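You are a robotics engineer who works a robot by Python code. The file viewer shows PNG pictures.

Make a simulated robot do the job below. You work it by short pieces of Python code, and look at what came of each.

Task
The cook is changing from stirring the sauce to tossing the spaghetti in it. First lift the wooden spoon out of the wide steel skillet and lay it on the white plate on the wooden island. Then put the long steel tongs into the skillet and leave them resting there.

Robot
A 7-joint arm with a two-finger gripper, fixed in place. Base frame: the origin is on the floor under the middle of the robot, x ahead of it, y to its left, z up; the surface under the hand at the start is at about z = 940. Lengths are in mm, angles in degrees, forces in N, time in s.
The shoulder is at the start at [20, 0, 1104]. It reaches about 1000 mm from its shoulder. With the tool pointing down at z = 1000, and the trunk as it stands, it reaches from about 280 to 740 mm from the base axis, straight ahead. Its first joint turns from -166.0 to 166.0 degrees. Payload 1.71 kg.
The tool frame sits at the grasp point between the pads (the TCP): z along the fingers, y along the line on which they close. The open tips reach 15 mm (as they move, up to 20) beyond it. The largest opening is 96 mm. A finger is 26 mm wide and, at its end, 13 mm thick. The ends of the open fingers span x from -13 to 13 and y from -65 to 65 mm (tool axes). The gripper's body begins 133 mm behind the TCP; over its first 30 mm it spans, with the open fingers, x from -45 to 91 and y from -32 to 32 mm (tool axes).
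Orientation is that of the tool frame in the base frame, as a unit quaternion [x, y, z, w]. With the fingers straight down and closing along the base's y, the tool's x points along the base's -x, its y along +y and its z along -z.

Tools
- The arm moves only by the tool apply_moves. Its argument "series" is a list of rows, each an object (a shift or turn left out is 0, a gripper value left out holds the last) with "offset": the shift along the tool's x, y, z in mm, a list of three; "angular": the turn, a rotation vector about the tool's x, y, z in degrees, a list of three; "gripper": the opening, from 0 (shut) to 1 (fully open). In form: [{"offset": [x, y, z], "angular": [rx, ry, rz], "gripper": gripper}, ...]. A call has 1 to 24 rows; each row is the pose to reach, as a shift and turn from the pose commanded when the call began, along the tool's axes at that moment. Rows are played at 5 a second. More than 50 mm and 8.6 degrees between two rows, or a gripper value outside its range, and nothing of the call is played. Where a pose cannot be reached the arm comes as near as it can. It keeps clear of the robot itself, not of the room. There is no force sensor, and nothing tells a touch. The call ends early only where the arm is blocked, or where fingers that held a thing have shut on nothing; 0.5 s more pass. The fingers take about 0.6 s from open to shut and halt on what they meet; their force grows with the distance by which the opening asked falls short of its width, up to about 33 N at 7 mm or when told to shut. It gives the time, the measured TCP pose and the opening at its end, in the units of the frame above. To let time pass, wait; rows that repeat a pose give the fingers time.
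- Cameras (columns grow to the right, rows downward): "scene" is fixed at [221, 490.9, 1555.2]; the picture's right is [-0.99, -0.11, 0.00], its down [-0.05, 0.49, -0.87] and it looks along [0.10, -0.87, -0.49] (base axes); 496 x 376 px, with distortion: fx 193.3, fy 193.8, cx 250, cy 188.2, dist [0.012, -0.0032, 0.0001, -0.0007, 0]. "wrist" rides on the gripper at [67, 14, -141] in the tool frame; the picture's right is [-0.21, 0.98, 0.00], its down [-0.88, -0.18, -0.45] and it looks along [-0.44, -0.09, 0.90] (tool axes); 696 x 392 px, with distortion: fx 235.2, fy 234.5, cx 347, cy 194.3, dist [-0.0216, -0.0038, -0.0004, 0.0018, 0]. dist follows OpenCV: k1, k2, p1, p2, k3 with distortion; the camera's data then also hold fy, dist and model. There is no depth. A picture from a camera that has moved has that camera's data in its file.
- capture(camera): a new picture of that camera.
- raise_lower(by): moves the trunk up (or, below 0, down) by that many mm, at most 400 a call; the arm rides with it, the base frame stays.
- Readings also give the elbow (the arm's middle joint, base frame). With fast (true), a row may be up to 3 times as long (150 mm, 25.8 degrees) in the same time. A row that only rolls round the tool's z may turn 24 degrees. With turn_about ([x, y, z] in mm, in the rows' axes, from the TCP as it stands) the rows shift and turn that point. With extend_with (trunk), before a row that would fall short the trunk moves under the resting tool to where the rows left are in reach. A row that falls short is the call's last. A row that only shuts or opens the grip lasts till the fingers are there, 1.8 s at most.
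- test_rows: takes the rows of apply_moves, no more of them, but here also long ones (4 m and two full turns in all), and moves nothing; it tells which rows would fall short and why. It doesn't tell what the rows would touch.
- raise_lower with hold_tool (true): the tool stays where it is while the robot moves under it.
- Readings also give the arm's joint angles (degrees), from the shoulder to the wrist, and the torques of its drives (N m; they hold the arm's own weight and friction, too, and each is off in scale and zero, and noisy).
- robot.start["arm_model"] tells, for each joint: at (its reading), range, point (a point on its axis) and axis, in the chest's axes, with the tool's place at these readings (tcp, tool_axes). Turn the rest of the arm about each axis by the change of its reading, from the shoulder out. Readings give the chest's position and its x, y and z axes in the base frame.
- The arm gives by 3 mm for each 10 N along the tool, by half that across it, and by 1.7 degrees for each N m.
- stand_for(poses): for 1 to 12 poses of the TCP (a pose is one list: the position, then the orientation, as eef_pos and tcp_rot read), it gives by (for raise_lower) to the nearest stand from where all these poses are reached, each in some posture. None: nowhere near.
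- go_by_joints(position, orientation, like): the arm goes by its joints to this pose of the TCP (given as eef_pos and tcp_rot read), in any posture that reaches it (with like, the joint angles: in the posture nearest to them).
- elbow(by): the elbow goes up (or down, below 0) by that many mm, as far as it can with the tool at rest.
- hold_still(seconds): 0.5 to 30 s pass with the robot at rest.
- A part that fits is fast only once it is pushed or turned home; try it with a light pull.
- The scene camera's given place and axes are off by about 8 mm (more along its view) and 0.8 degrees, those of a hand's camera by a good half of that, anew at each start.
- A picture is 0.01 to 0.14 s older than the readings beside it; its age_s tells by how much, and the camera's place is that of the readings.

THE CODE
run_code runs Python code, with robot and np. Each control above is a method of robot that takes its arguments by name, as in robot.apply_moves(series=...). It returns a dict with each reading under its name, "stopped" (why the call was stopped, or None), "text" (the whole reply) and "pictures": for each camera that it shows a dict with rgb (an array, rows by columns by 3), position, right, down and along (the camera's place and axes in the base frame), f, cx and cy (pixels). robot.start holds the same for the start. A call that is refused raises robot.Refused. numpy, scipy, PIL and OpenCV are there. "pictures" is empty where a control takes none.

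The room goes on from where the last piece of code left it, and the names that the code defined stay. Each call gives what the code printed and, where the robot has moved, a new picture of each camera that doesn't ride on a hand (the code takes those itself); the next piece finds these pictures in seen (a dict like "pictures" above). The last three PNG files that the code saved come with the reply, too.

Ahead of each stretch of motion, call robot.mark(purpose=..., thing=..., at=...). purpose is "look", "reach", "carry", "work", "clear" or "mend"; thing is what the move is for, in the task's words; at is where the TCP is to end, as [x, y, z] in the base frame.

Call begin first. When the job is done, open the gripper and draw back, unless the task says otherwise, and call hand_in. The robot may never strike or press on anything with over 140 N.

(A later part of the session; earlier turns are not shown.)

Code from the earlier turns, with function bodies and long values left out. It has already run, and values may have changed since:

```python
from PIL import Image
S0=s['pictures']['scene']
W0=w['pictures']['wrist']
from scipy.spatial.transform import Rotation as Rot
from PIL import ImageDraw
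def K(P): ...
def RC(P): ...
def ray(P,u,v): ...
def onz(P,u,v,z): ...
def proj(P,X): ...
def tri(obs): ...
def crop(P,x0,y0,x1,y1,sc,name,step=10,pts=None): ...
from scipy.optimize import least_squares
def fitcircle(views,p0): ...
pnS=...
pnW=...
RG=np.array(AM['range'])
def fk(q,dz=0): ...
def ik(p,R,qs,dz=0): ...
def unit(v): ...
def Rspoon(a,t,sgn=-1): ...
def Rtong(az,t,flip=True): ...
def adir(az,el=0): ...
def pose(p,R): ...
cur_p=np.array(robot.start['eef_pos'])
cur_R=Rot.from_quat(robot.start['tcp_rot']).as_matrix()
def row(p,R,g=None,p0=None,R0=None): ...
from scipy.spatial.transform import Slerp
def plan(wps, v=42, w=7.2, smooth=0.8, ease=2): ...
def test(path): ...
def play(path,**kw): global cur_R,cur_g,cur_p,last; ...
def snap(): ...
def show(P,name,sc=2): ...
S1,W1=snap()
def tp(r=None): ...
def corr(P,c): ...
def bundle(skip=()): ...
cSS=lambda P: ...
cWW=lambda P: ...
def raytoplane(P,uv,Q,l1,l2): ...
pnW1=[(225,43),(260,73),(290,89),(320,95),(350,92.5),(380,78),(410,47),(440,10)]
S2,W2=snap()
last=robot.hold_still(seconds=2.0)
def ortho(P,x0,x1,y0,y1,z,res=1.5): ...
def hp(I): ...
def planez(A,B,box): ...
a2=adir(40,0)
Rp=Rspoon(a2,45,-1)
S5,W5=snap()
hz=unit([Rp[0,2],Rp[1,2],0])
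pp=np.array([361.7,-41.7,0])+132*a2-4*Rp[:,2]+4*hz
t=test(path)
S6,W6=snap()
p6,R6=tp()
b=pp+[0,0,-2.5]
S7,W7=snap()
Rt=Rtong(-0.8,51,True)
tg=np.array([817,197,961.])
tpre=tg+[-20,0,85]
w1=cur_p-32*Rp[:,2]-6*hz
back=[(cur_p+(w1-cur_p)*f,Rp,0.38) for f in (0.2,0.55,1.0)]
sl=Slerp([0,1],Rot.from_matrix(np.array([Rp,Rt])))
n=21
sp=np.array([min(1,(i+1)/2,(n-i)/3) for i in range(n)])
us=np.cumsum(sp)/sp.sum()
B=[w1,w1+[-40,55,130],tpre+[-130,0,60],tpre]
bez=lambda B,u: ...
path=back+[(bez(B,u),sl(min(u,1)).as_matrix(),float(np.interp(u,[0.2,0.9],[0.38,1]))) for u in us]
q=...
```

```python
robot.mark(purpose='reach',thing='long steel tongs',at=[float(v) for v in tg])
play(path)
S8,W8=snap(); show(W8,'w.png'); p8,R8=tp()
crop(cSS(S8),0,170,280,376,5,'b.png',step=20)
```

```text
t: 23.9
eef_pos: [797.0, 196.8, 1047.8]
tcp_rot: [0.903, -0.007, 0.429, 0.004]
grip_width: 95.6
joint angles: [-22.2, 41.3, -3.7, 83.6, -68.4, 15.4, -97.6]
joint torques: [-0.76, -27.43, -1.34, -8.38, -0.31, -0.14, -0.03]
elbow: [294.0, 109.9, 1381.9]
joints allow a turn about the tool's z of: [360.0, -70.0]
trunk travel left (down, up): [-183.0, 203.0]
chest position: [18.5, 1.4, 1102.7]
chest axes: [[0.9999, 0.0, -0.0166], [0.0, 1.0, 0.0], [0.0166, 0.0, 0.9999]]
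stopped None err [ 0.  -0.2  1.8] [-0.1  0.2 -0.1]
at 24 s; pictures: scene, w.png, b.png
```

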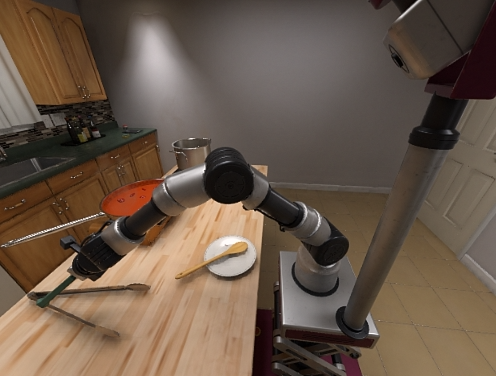

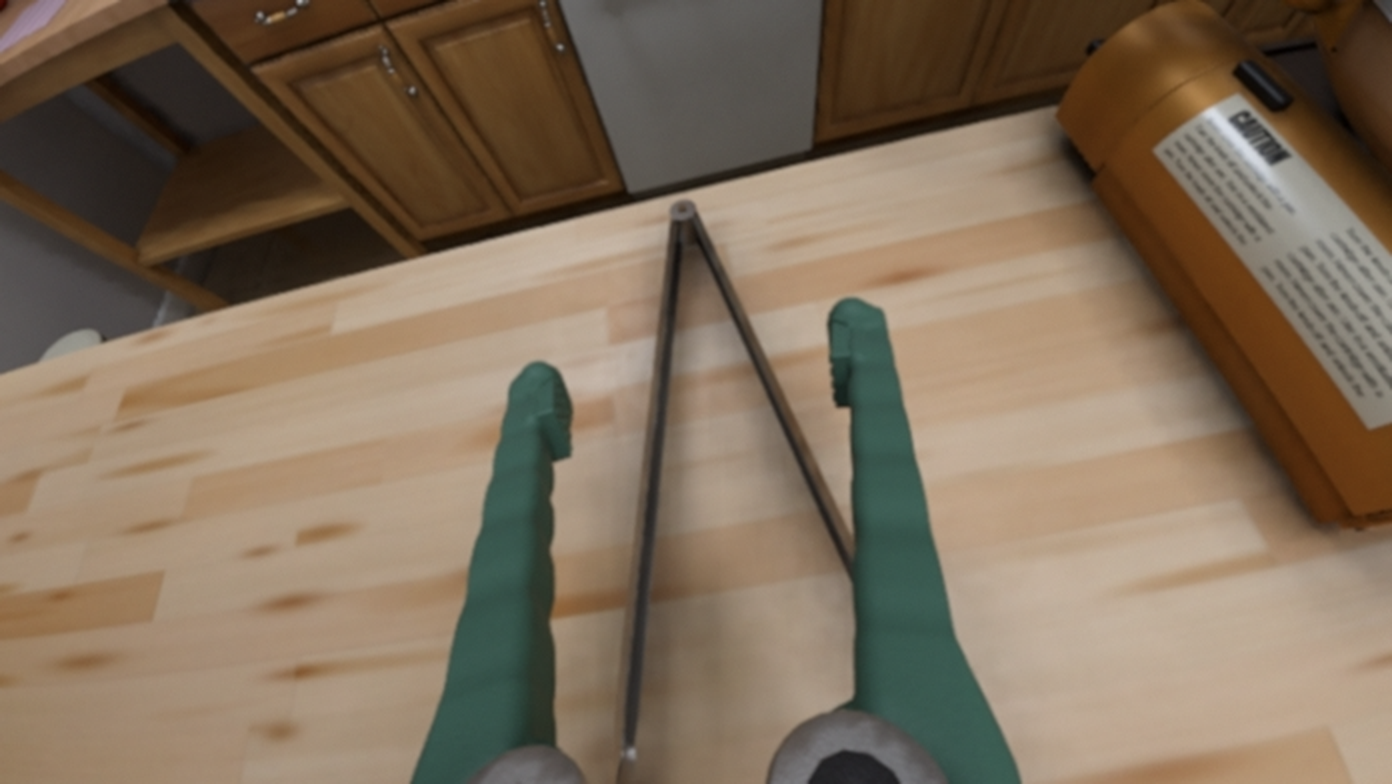

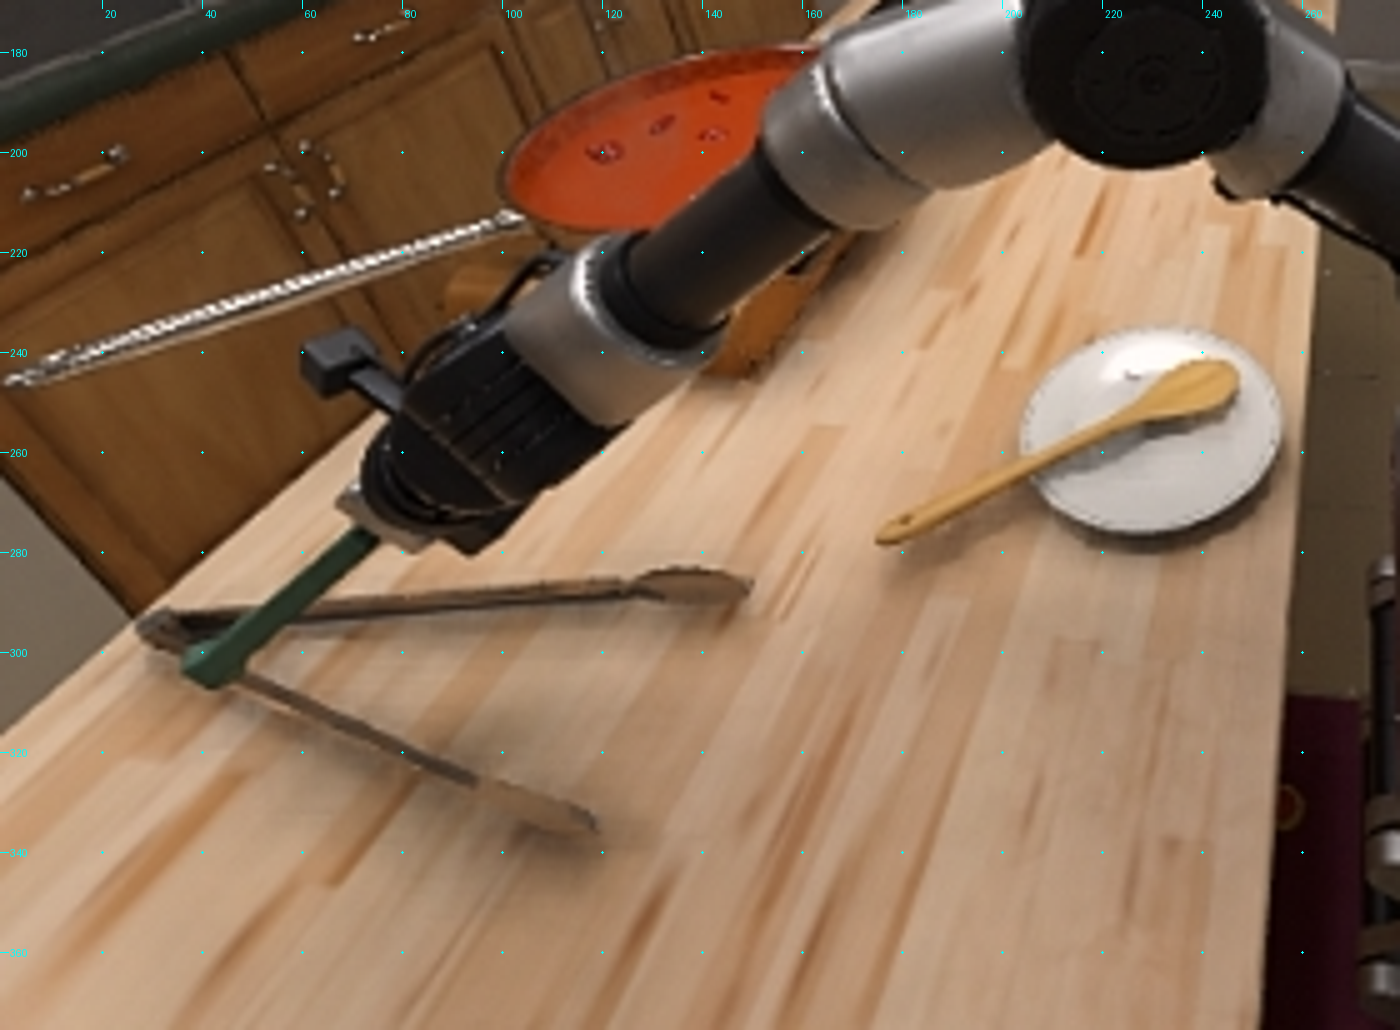

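```python
crop(cWW(W8),290,90,450,300,6,'a.png')
I=ortho(cWW(W8),660,1000,110,290,961,0.25); im=Image.fromarray(I); d=ImageDraw.Draw(im)
for x in range(680,1000,20):
    d.text((2,(x-660)*4-5),str(x),fill='blue')
    for y in range(120,290,10): d.ellipse([(y-110)*4-1,(x-660)*4-1,(y-110)*4+1,(x-660)*4+1],fill='blue')
for y in range(120,290,20): d.text(((y-110)*4-8,2),str(y),fill='blue')
im.save('b.png')
crop(cWW(W2),470,220,696,320,6,'c.png')
print(W8['position']-(p8+R8@[67,14,-141]))
print(tri([(cWW(W8),341,104.5),(cWW(W2),485,257.5)]),tri([(cWW(W8),341,104.5),(cWW(W1),452.5,216)]))
print(planez(cWW(W0),cWW(W8),(800,980,-30,50)),planez(cWW(W1),cWW(W8),(800,980,-30,50)),planez(cWW(W2),cWW(W8),(800,980,-30,50)),planez(cWW(W0),cWW(W8),(800,980,320,420)))
```

```text
[1.39341781 1.34921337 0.7733991 ]
(array([962. , 195.2, 964. ]), [0.5, 0.5]) (array([961.6, 195.1, 963.4]), [0.3, 0.3])
(np.float64(937.0), 0.86) (np.float64(938.0), 0.91) (np.float64(938.0), 0.92) (np.float64(941.0), 0.68)
at 24 s; pictures: a.png, b.png, c.png
```

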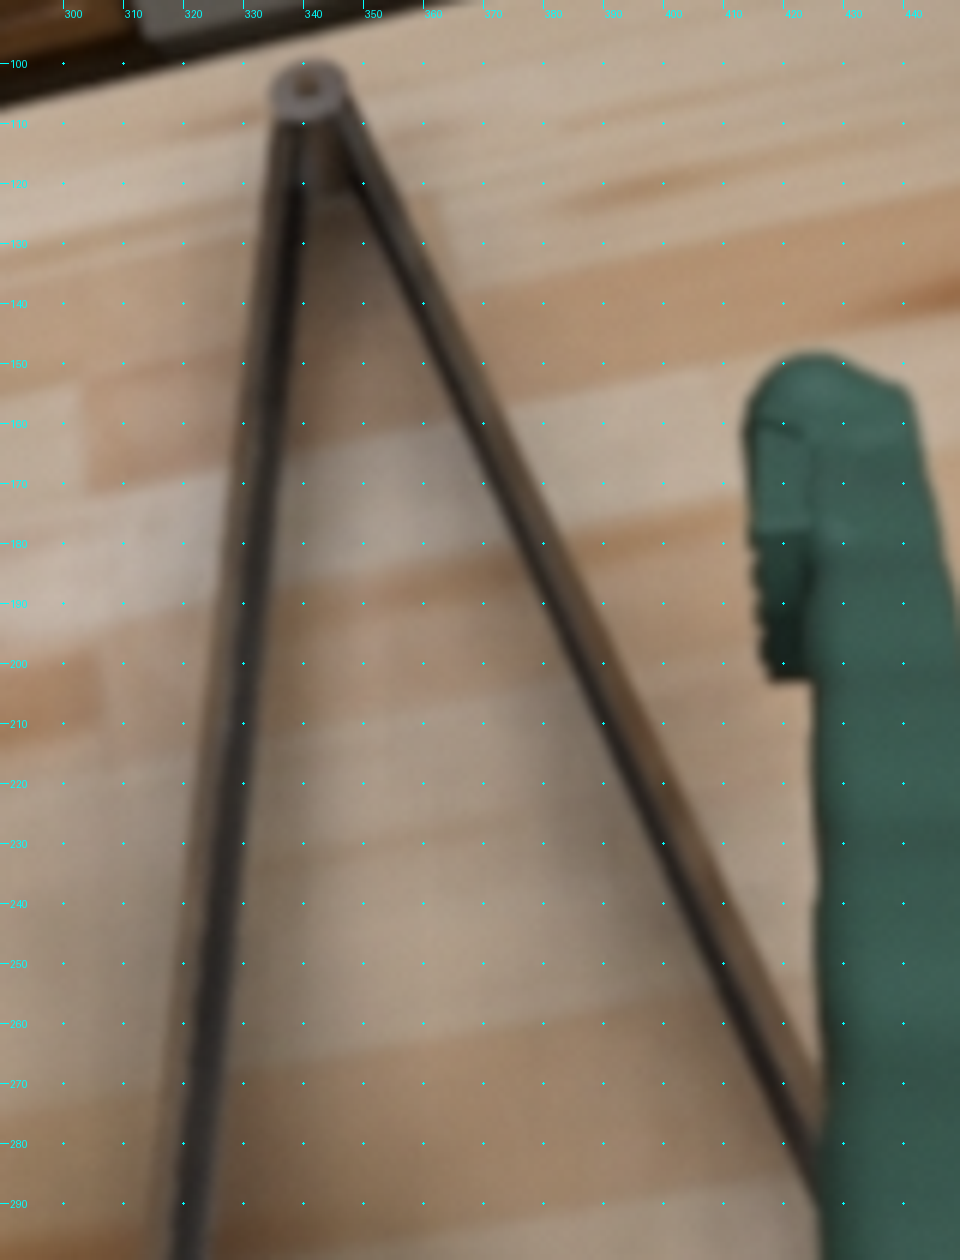

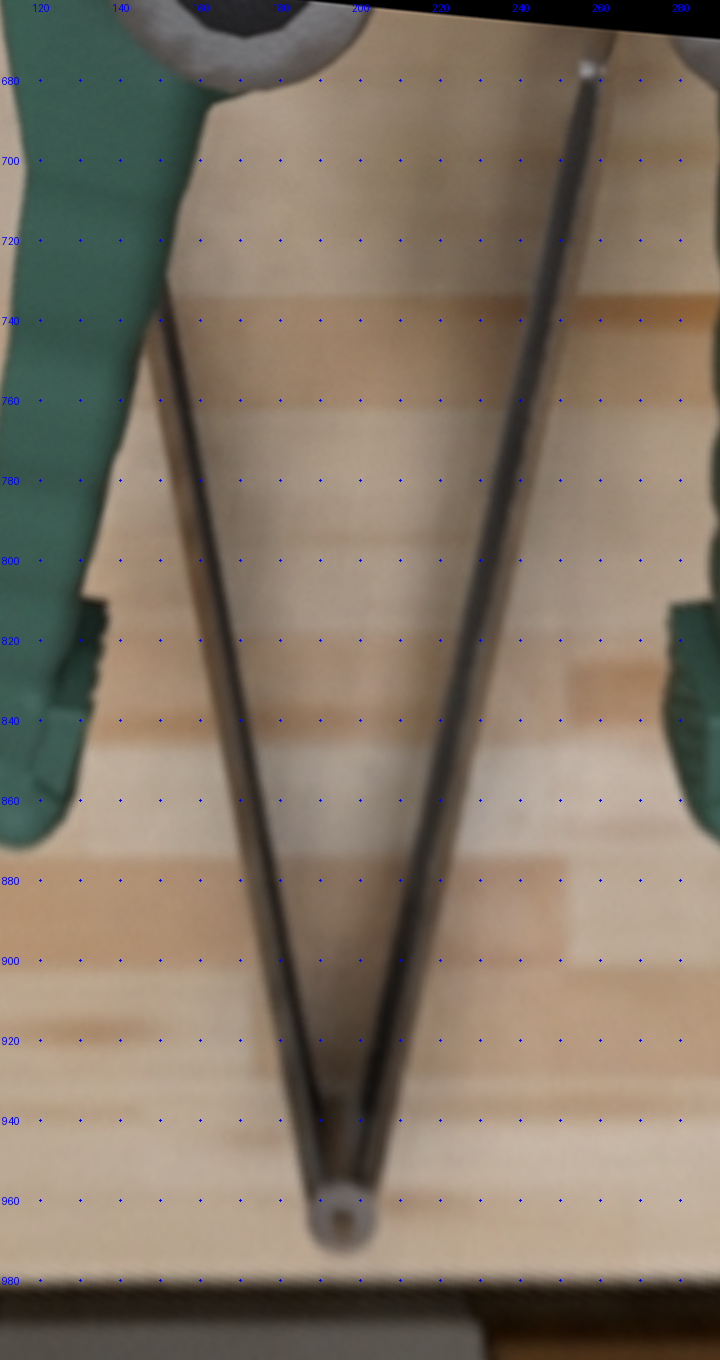

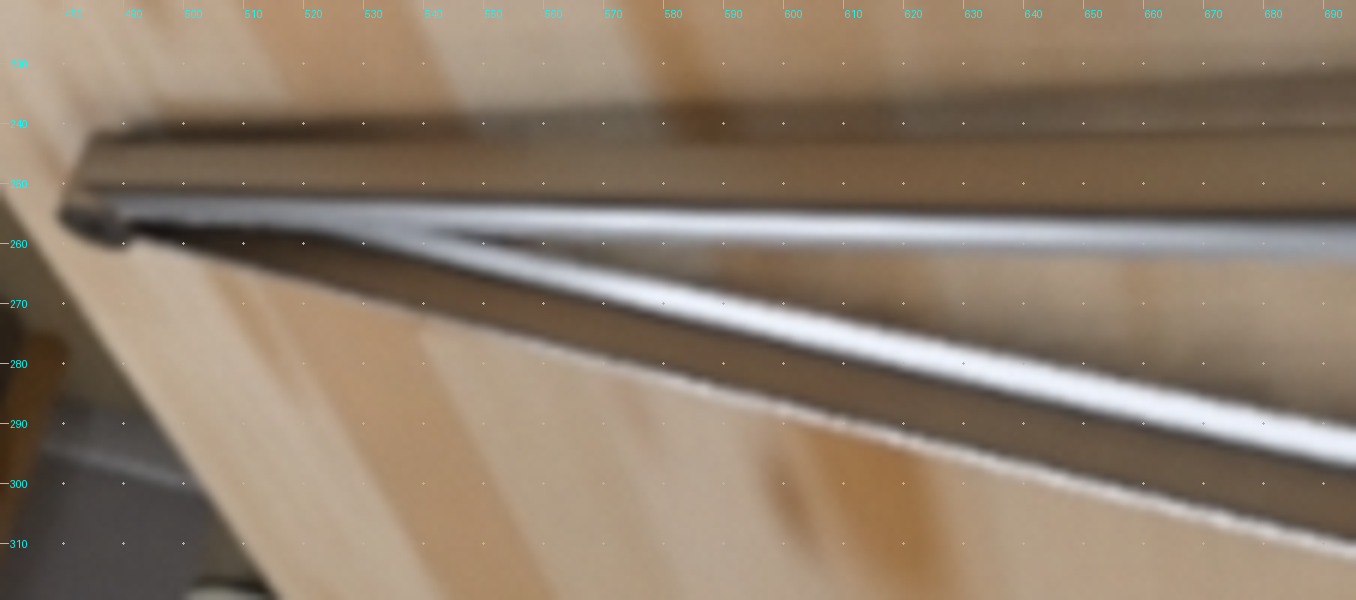

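```python
Rt=Rtong(-1.0,51,True); tg=np.array([817,197.5,961.])
path=plan([(tg+[0,0,35],Rt,1),(tg,Rt,1)],v=18)
t=test(path); print(len(path),t); assert 'every row' in t
robot.mark(purpose='reach',thing='long steel tongs',at=[float(v) for v in tg])
play(path)
S9,W9=snap(); show(W9,'w.png'); p9,R9=tp()
crop(cSS(S9),10,250,170,350,8,'b.png')
print(W9['position']-(p9+R9@[67,14,-141]))
```

```text
7 every row is in reach
t: 25.7
eef_pos: [815.8, 197.0, 963.4]
tcp_rot: [0.904, -0.007, 0.427, 0.007]
grip_width: 95.6
joint angles: [-31.1, 52.1, -20.1, 80.8, -75.3, 5.2, -80.6]
joint torques: [-0.56, -27.71, -2.94, -5.97, -0.06, 0.17, -0.08]
elbow: [319.6, 163.8, 1323.3]
joints allow a turn about the tool's z of: [360.0, -90.0]
trunk travel left (down, up): [-183.0, 203.0]
chest position: [18.6, 1.0, 1102.7]
chest axes: [[0.9999, 0.0, -0.0167], [0.0, 1.0, 0.0005], [0.0167, -0.0005, 0.9999]]
stopped None err [-1.2 -0.5  2.4] [-0.4  0.4 -0.1]
[0.88765679 0.71650849 1.0053251 ]
at 26 s; pictures: scene, w.png, b.png
```

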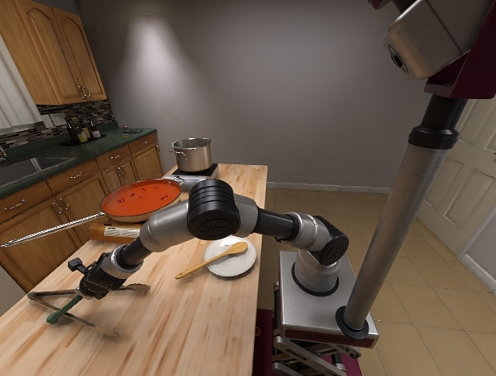

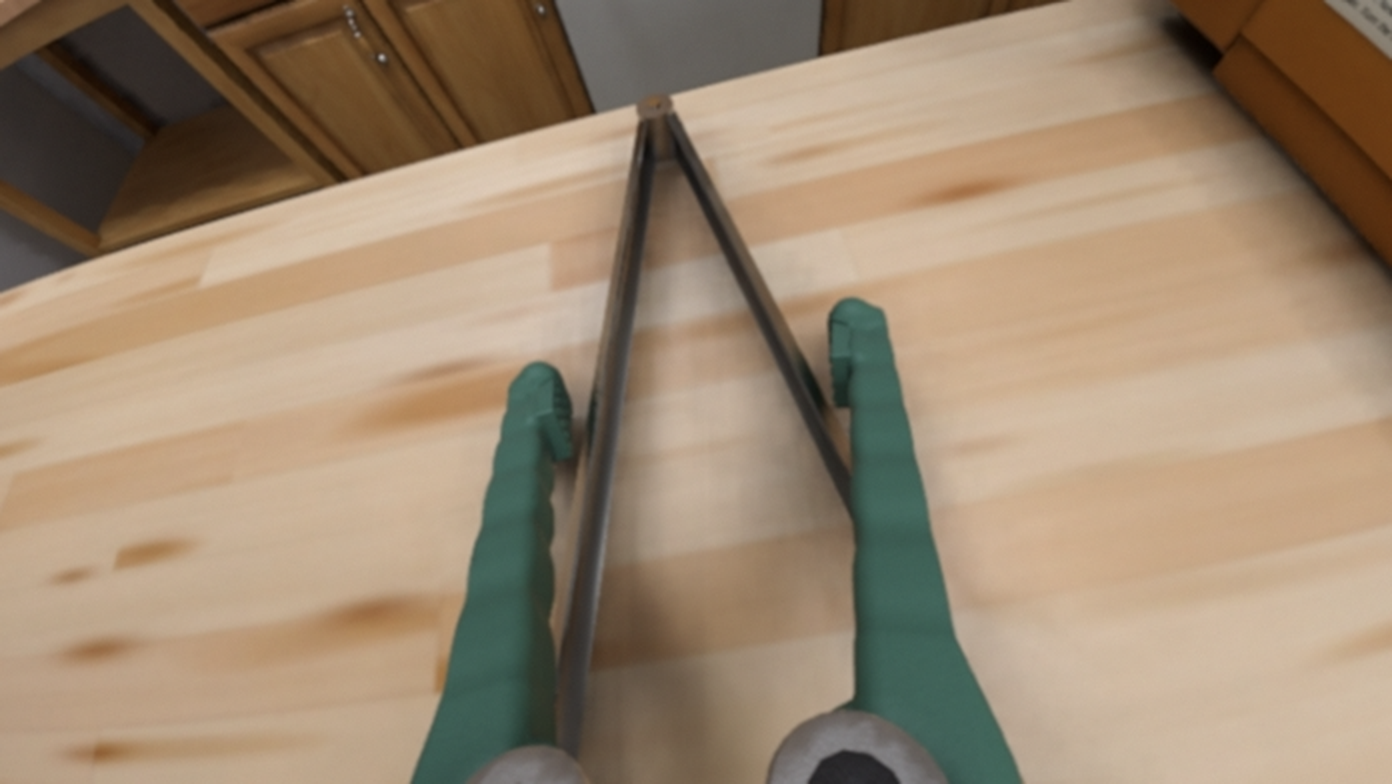

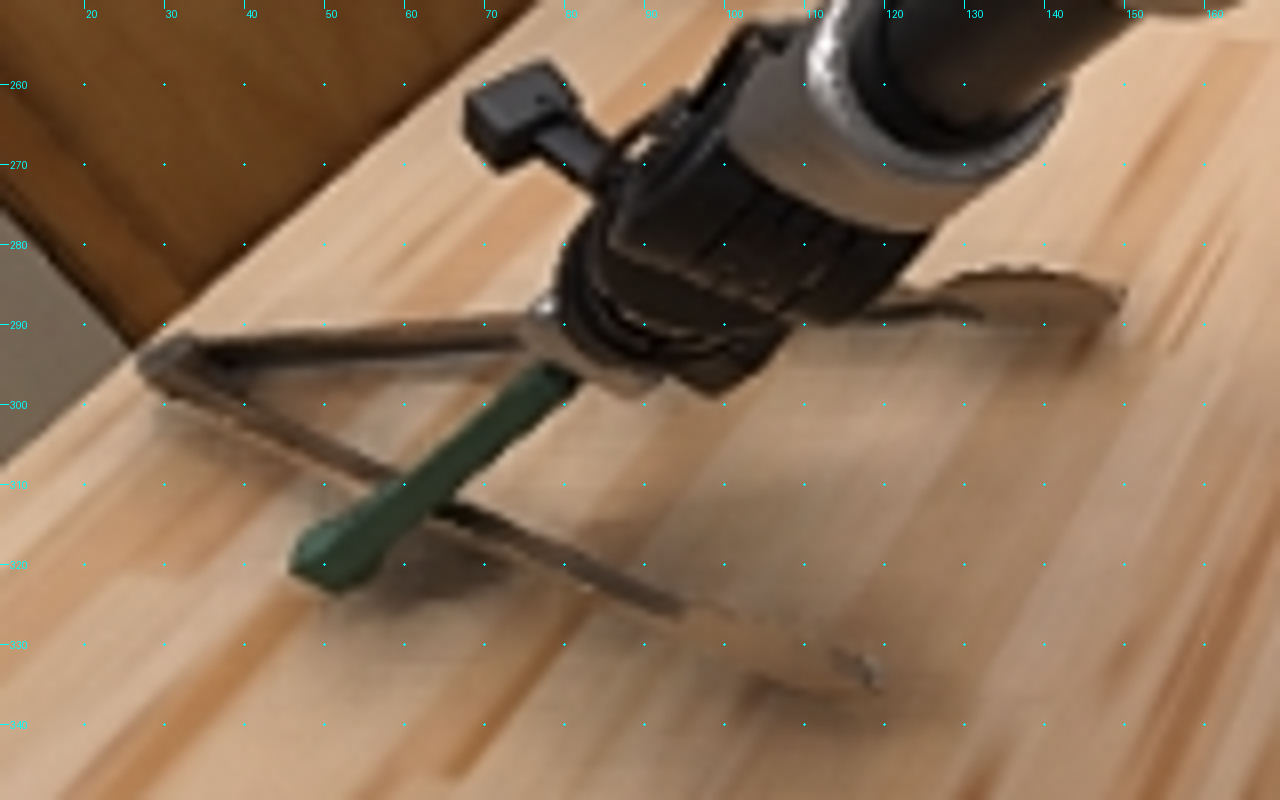

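```python
tg2=tg+[0,0,-2.5]
robot.mark(purpose='reach',thing='long steel tongs',at=[float(v) for v in tg2])
play([(tg2,Rt,x) for x in (0.9,0.78,0.64,0.5,0.36,0.22,0.0)])
S10,W10=snap(); show(W10,'w.png'); p10,R10=tp()
crop(cSS(S10),10,250,170,350,8,'b.png')
```

```text
t: 30.4
eef_pos: [818.0, 197.9, 959.0]
tcp_rot: [0.904, -0.008, 0.428, 0.007]
grip_width: 18.7
joint angles: [-31.5, 52.6, -20.8, 80.6, -76.8, 4.7, -78.5]
joint torques: [-0.18, -29.61, -3.37, -7.06, -0.01, 0.18, -0.07]
elbow: [318.4, 167.4, 1319.5]
joints allow a turn about the tool's z of: [360.0, -90.0]
trunk travel left (down, up): [-183.0, 203.0]
chest position: [18.8, 1.2, 1102.7]
chest axes: [[0.9999, 0.0, -0.0169], [0.0, 1.0, 0.0002], [0.0169, -0.0002, 0.9999]]
stopped None err [1.  0.4 0.5] [-0.3  0.3 -0.2]
at 30 s; pictures: scene, w.png, b.png
```

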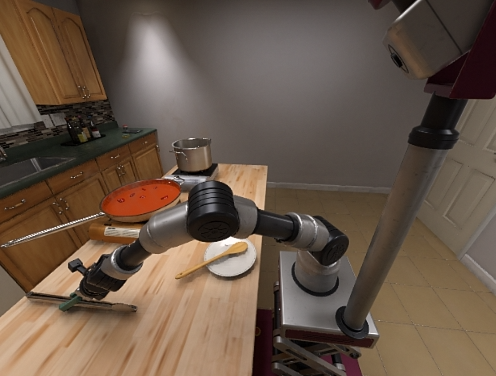

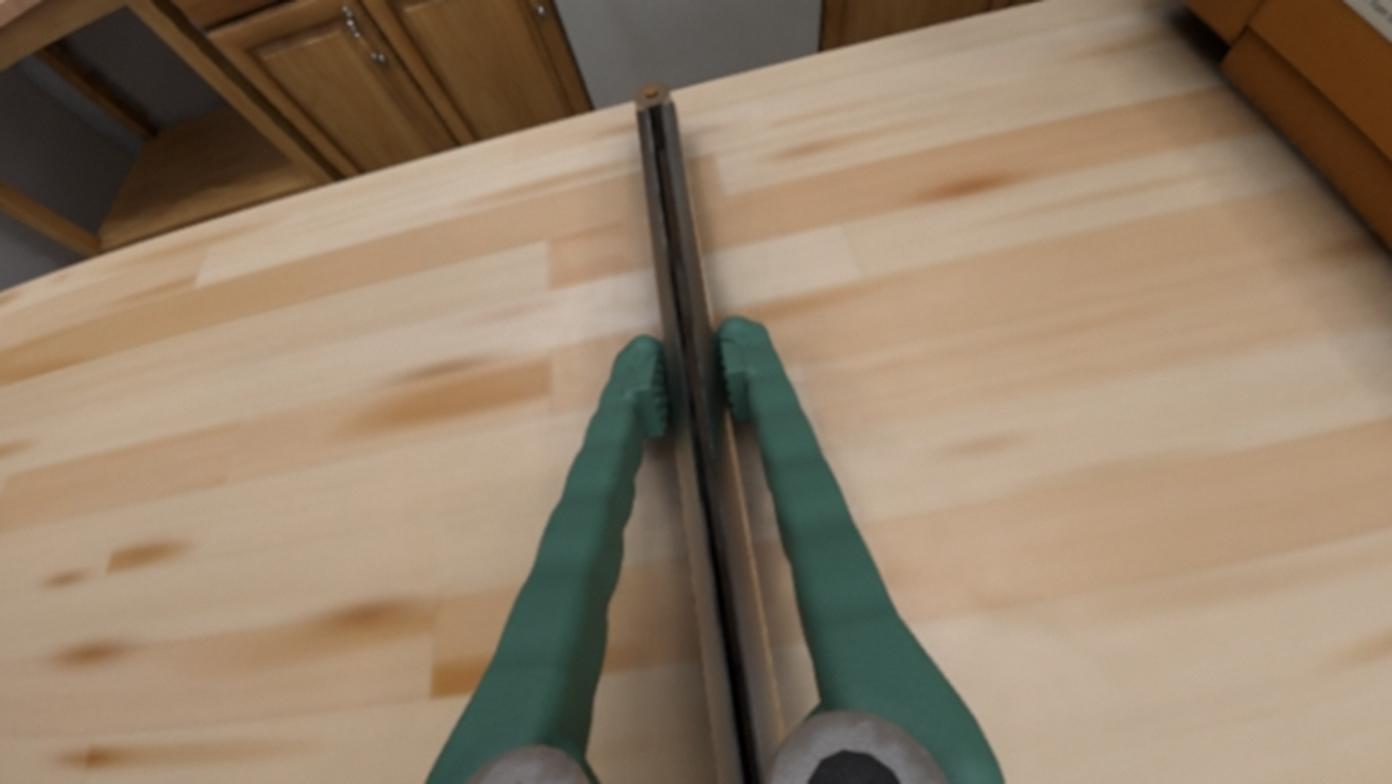

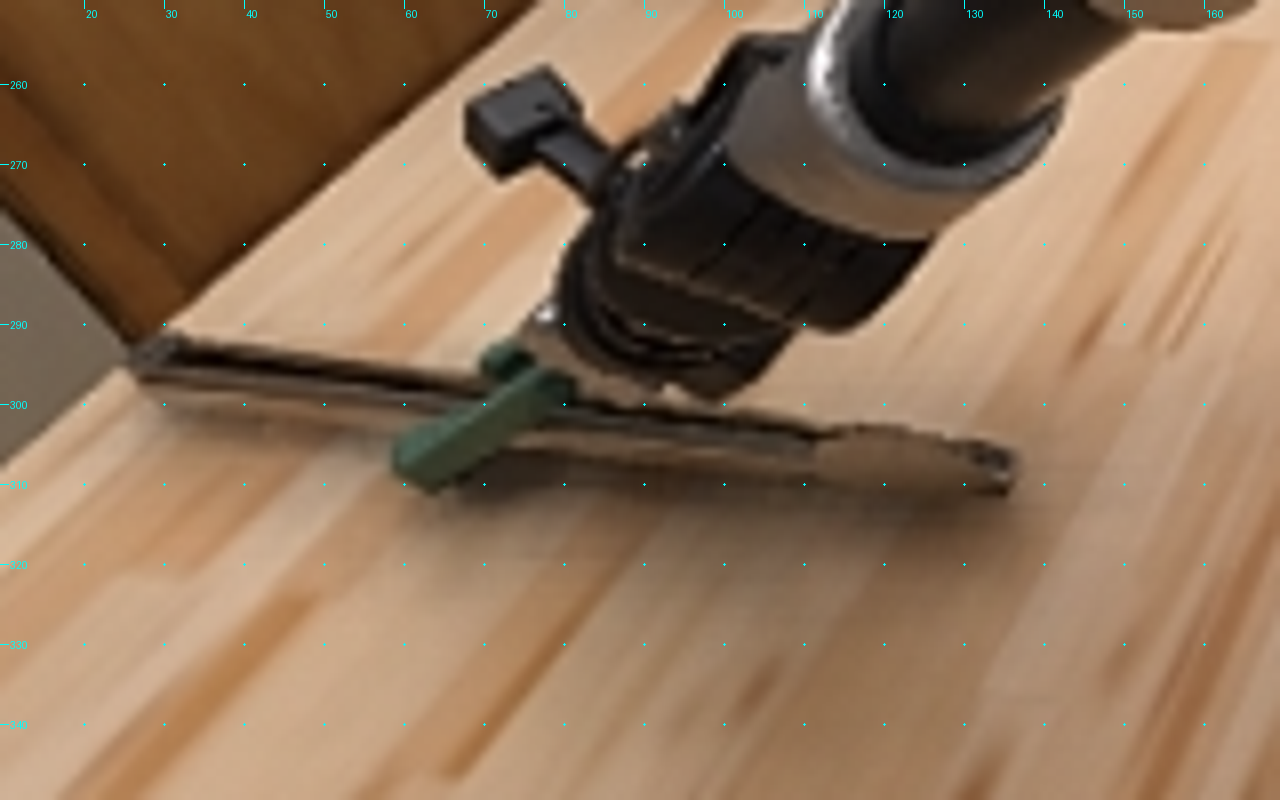

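```python
robot.mark(purpose='carry',thing='long steel tongs',at=[float(v) for v in tg2+[0,0,100]])
last=robot.raise_lower(by=100); print(last['text'],last['stopped'])
S11,W11=snap(); show(W11,'w.png'); p11,R11=tp()
tipw=onz(cSS(S10),136.5,308,957); print('tip',tipw,'hinge',onz(cWW(W10),326,46.5,964))
tipT=R10.T@(tipw-p10); hingeT=R10.T@(onz(cWW(W10),326,46.5,964)-p10)
crop(cSS(S11),0,225,170,330,8,'b.png',pts=[p11+R11@tipT,p11+R11@hingeT])
```

```text
t: 32.2
eef_pos: [816.9, 198.0, 1059.4]
tcp_rot: [0.905, -0.009, 0.426, 0.006]
grip_width: 18.7
joint angles: [-32.9, 52.9, -23.3, 80.9, -72.0, 3.2, -81.7]
joint torques: [0.24, -30.95, -5.29, -7.93, 0.05, 0.24, -0.03]
elbow: [316.6, 172.9, 1416.9]
trunk travel left (down, up): [-283.0, 103.0]
chest position: [21.5, 0.1, 1202.3]
chest axes: [[0.9999, 0.0, -0.017], [0.0, 1.0, -0.0001], [0.017, 0.0001, 0.9999]] None
tip [599.35006239 198.48291894 957.        ] hinge [965.28174146 194.63097762 964.        ]
at 32 s; pictures: scene, w.png, b.png
```

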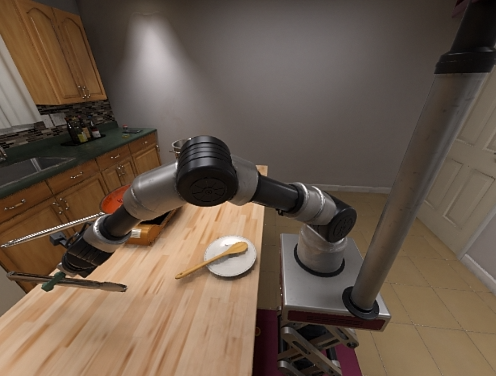

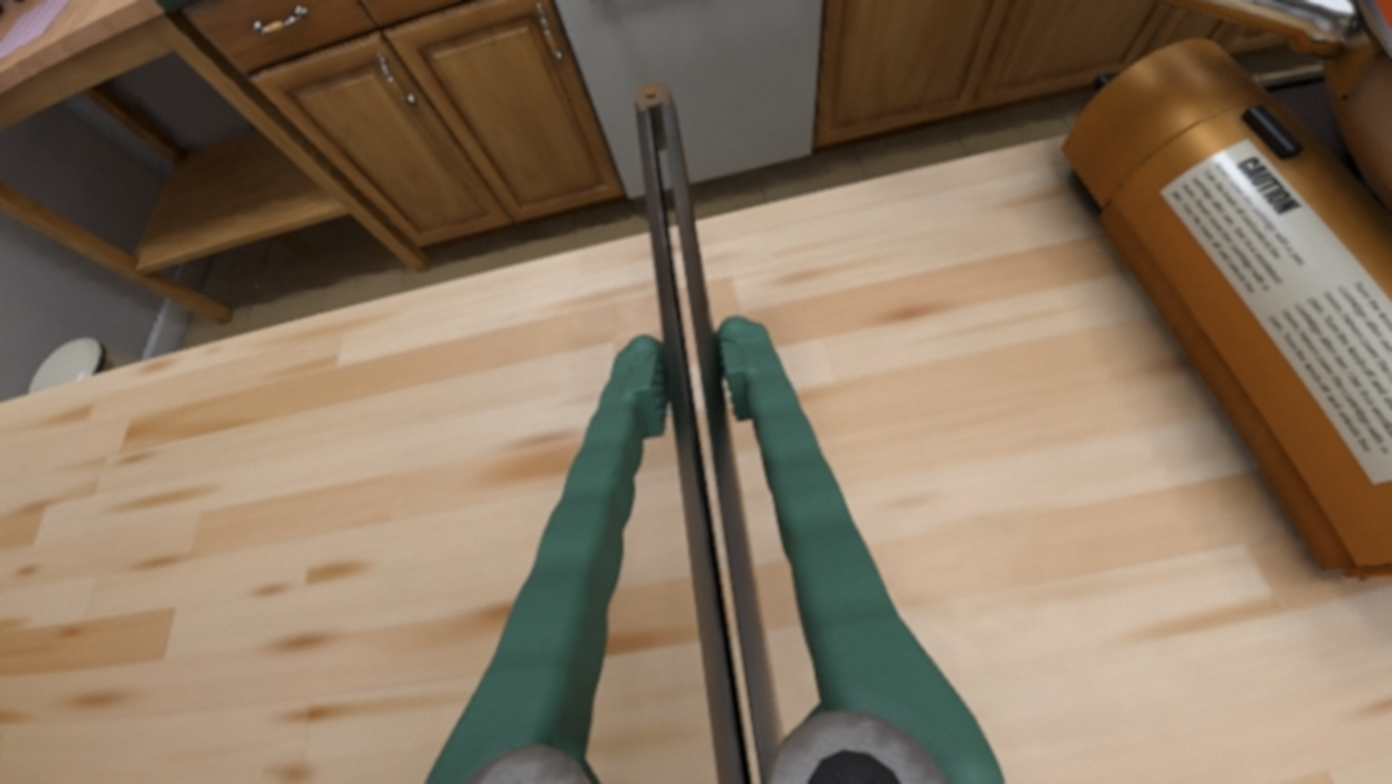

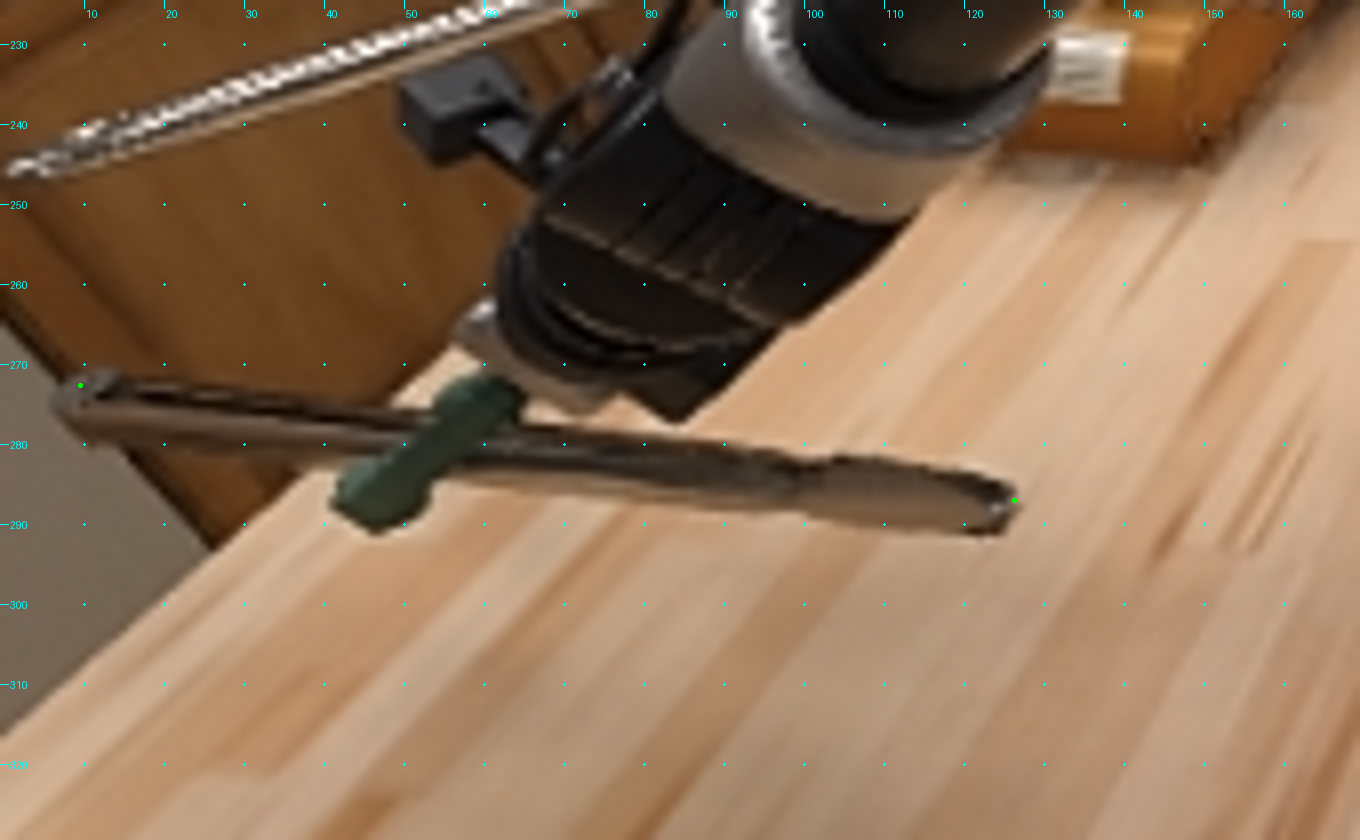

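```python
SK=np.array([847.7,-277.6]); tt=np.linspace(0,2*np.pi,90)
circ=lambda r,z,c=SK:np.c_[c[0]+r*np.cos(tt),c[1]+r*np.sin(tt),tt*0+z]
print(fitcircle([(cSS(S0),pnS),(cWW(W0),pnW),(cWW(W1),pnW1)],[840,-290,1050,170]))
crop(cWW(W6),95,90,290,300,6,'a.png',pts=np.r_[circ(181,1055.4),circ(150,1005)])
crop(cWW(W0),305,205,445,335,9,'b.png',pts=np.r_[circ(181,1055.4),circ(168,1023)])
crop(cSS(S5),90,170,190,230,13,'c.png',pts=np.r_[circ(181,1055.4),circ(168,1023)])
```

```text
(array([ 847.2, -277.6, 1056.4,  180.8]), array([-0.8, -0. ,  0.6,  0.5, -0.3, -0.9, -1.1, -1.6, -0.3, -0.2, -0.1,
        0.2,  0.1, -0.6, -0.9, -1.2, -0.5,  0.2,  1.3,  1.3,  0.7,  0.9,
        0.4,  0.1,  0.2,  0.4,  0.4,  0.7, -0.4,  0.2,  0.3, -0.2,  0.9,
        1. , -1.9, -0. ]))
at 32 s; pictures: a.png, b.png, c.png
```

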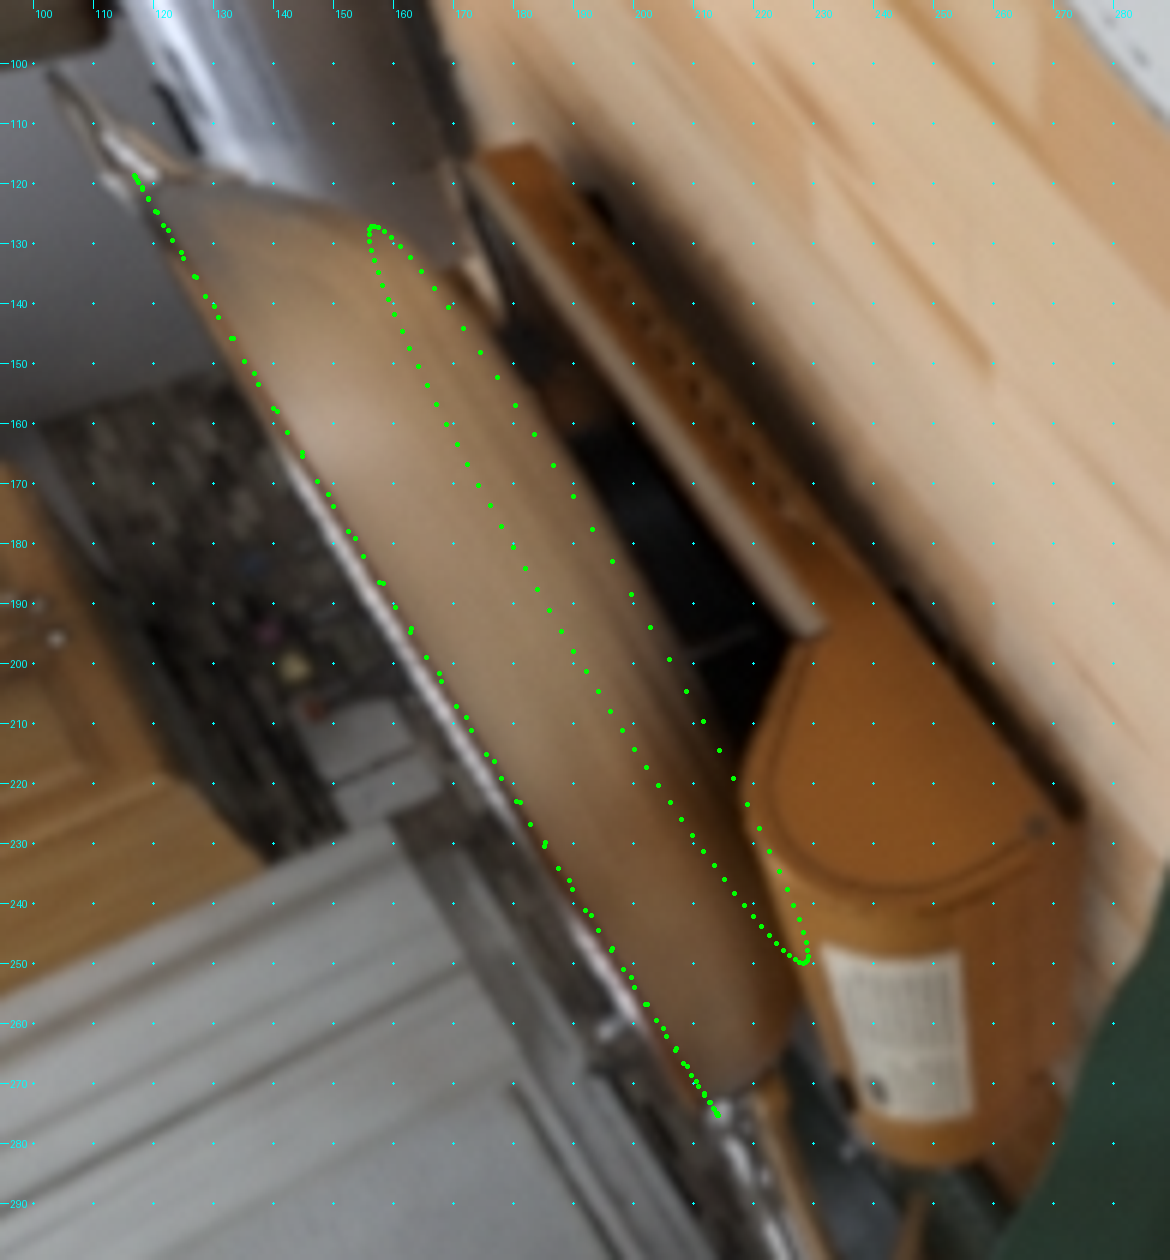

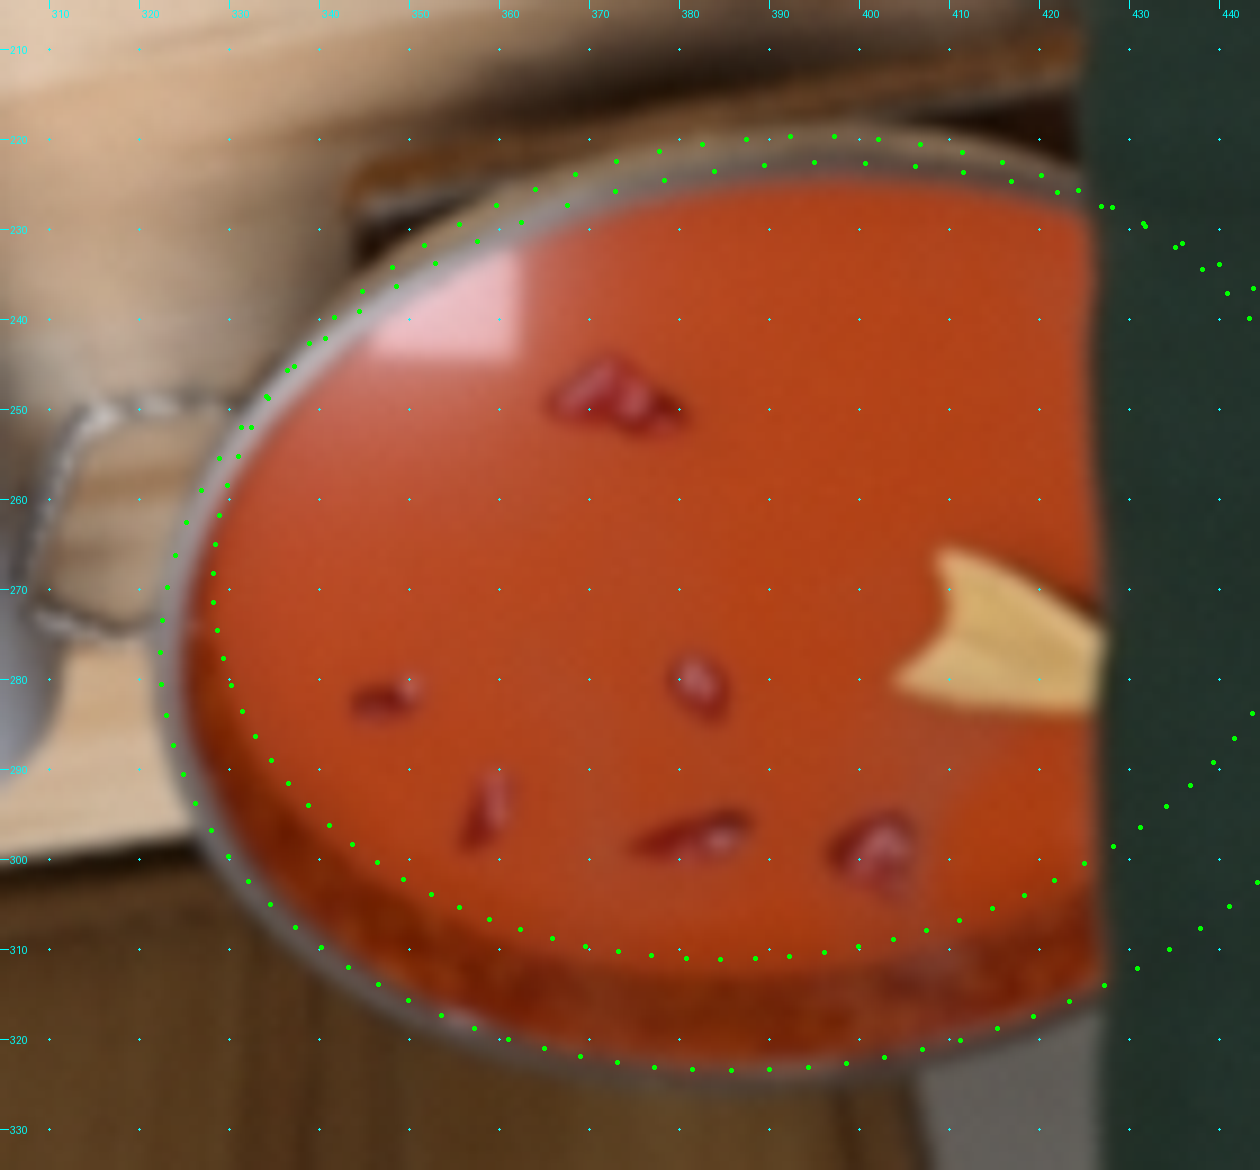

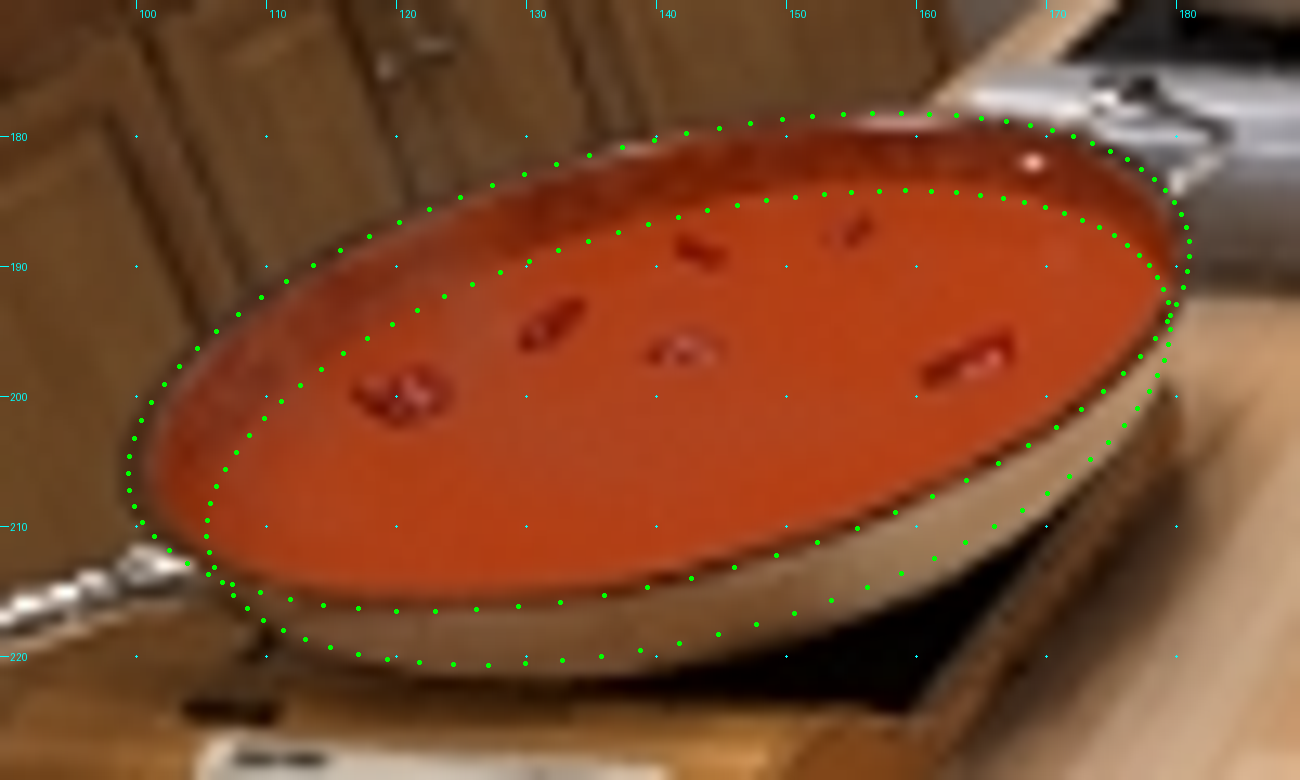

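```python
cur_p=tg2+[0,0,100]
SK=np.array([849,-277.,0]); azp=-35; Rq=Rtong(azp,60.4,True); h=adir(azp); lat=adir(azp+90)
tq=SK+(-140+216)*h-4*lat; tq[2]=1059
path=plan([([845,140,1140],Rtong(-6,54,True),0),([890,-90,1160],Rtong(-21,58,True),0),(tq+[0,25,95],Rtong(-34,60,True),0),(tq+[0,0,40],Rq,0)],v=34,w=5,smooth=1.1)
print(tq,len(path),test(path+[(tq,Rq,0),(tq+5*h,Rq,0)]))
q=last['joint angles']
for x in path+[(tq,Rq,0)]:
    def res(qq):
        a_,B_,_=fk(qq,100); return np.r_[a_-x[0],Rot.from_matrix(B_@x[1].T).as_rotvec()*300,0.01*(qq-np.array(q))]
    q=least_squares(res,q,bounds=(RG[:,0],RG[:,1])).x; tipp=x[0]+x[1]@tipT
    print(x[0].round(),q.round(),'tip',tipp.round(),round(np.linalg.norm(tipp[:2]-SK[:2])),'hinge',(x[0]+x[1]@hingeT).round())
```

```text
[ 908.96124962 -323.86841734 1059.        ] 20 every row is in reach
[ 820.  191. 1067.] [-27.  54. -15.  76. -70.   7. -88.] tip [ 601.  193. 1063.] 531 hinge [ 967.  187. 1074.]
[ 826.  179. 1085.] [-24.  53. -12.  76. -69.   9. -92.] tip [ 608.  185. 1078.] 521 hinge [ 973.  171. 1093.]
[ 835.  159. 1109.] [-21.  51.  -9.  74. -67.  12. -96.] tip [ 617.  171. 1099.] 505 hinge [ 982.  147. 1120.]
[ 843.  135. 1129.] [-18.  50.  -7.  73. -66.  14. -99.] tip [ 626.  155. 1115.] 486 hinge [ 989.  119. 1142.]
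[ 851.  107. 1140.] [ -16.   50.   -6.   72.  -65.   14. -100.] tip [ 634.  134. 1123.] 464 hinge [ 996.   86. 1155.]
[ 857.   76. 1145.] [ -14.   50.   -7.   72.  -65.   14. -100.] tip [ 642.  110. 1126.] 439 hinge [1002.   49. 1162.]
[ 864.   43. 1148.] [ -11.   50.   -7.   71.  -65.   14. -101.] tip [ 651.   85. 1127.] 413 hinge [1007.   11. 1166.]
[ 870.   10. 1151.] [  -9.   51.   -7.   70.  -64.   14. -101.] tip [ 659.   60. 1128.] 387 hinge [1012.  -27. 1171.]
[ 877.  -23. 1154.] [  -7.   51.   -6.   68.  -63.   15. -102.] tip [ 668.   35. 1129.] 361 hinge [1017.  -65. 1175.]
[ 883.  -57. 1157.] [  -4.   52.   -6.   66.  -63.   15. -104.] tip [ 677.   10. 1129.] 335 hinge [1021. -104. 1179.]
[ 888.  -90. 1158.] [  -1.   54.   -5.   63.  -62.   16. -105.] tip [ 685.  -16. 1129.] 308 hinge [1024. -142. 1182.]
[ 893. -123. 1159.] [   2.   55.   -4.   61.  -61.   17. -107.] tip [ 692.  -42. 1128.] 283 hinge [1026. -180. 1183.]
[ 896. -157. 1158.] [   4.   56.   -2.   58.  -60.   18. -109.] tip [ 699.  -69. 1126.] 257 hinge [1027. -219. 1183.]
[ 899. -191. 1157.] [   7.   58.   -1.   54.  -59.   19. -112.] tip [ 705.  -95. 1124.] 232 hinge [1028. -257. 1183.]
[ 902. -224. 1156.] [  10.   61.    1.   50.  -57.   21. -115.] tip [ 712. -122. 1121.] 207 hinge [1028. -295. 1183.]
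[ 905. -256. 1153.] [  13.   63.    3.   45.  -56.   23. -118.] tip [ 719. -148. 1117.] 184 hinge [1029. -332. 1181.]
[ 907. -285. 1144.] [  15.   67.    5.   39.  -55.   24. -121.] tip [ 724. -171. 1107.] 164 hinge [1028. -364. 1173.]
[ 908. -307. 1125.] [  16.   70.    5.   35.  -55.   25. -122.] tip [ 728. -189. 1087.] 149 hinge [1028. -388. 1154.]
[ 909. -318. 1108.] [  17.   73.    5.   33.  -55.   24. -122.] tip [ 730. -199. 1070.] 142 hinge [1027. -401. 1138.]
[ 909. -324. 1099.] [  17.   74.    5.   32.  -55.   24. -122.] tip [ 731. -204. 1060.] 139 hinge [1027. -407. 1129.]
[ 909. -324. 1059.] [  16.   77.    1.   32.  -56.   21. -117.] tip [ 731. -204. 1020.] 139 hinge [1027. -407. 1089.]
at 32 s; pictures: scene
```

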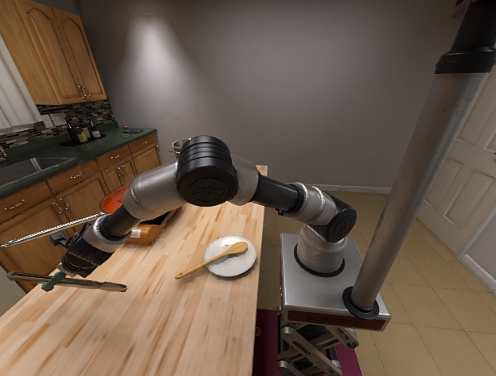

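```python
robot.mark(purpose='carry',thing='long steel tongs',at=[float(v) for v in tq])
play(path)
S12,W12=snap(); show(W12,'w.png'); p12,R12=tp()
crop(cSS(S12),85,135,215,235,10,'b.png',pts=[p12+R12@tipT,p12+R12@hingeT])
print(W12['position']-(p12+R12@[67,14,-141]))
```

```text
t: 36.8
eef_pos: [906.9, -323.9, 1101.5]
tcp_rot: [0.824, -0.262, 0.479, 0.151]
grip_width: 18.7
joint angles: [15.0, 66.3, -2.6, 45.3, -58.9, 17.6, -110.2]
joint torques: [-0.07, -36.44, -0.71, -9.84, -0.34, -0.45, -0.14]
elbow: [390.5, -102.0, 1329.8]
joints allow a turn about the tool's z of: [340.0, -60.0]
trunk travel left (down, up): [-283.0, 103.0]
chest position: [21.4, -0.0, 1202.3]
chest axes: [[0.9999, 0.0, -0.0169], [0.0, 1.0, -0.0001], [0.0169, 0.0001, 0.9999]]
stopped None err [-2.1 -0.   2.5] [ 0.2  0.  -0.2]
[ 1.28170308  0.79101636 -0.42646565]
at 37 s; pictures: scene, w.png, b.png
```

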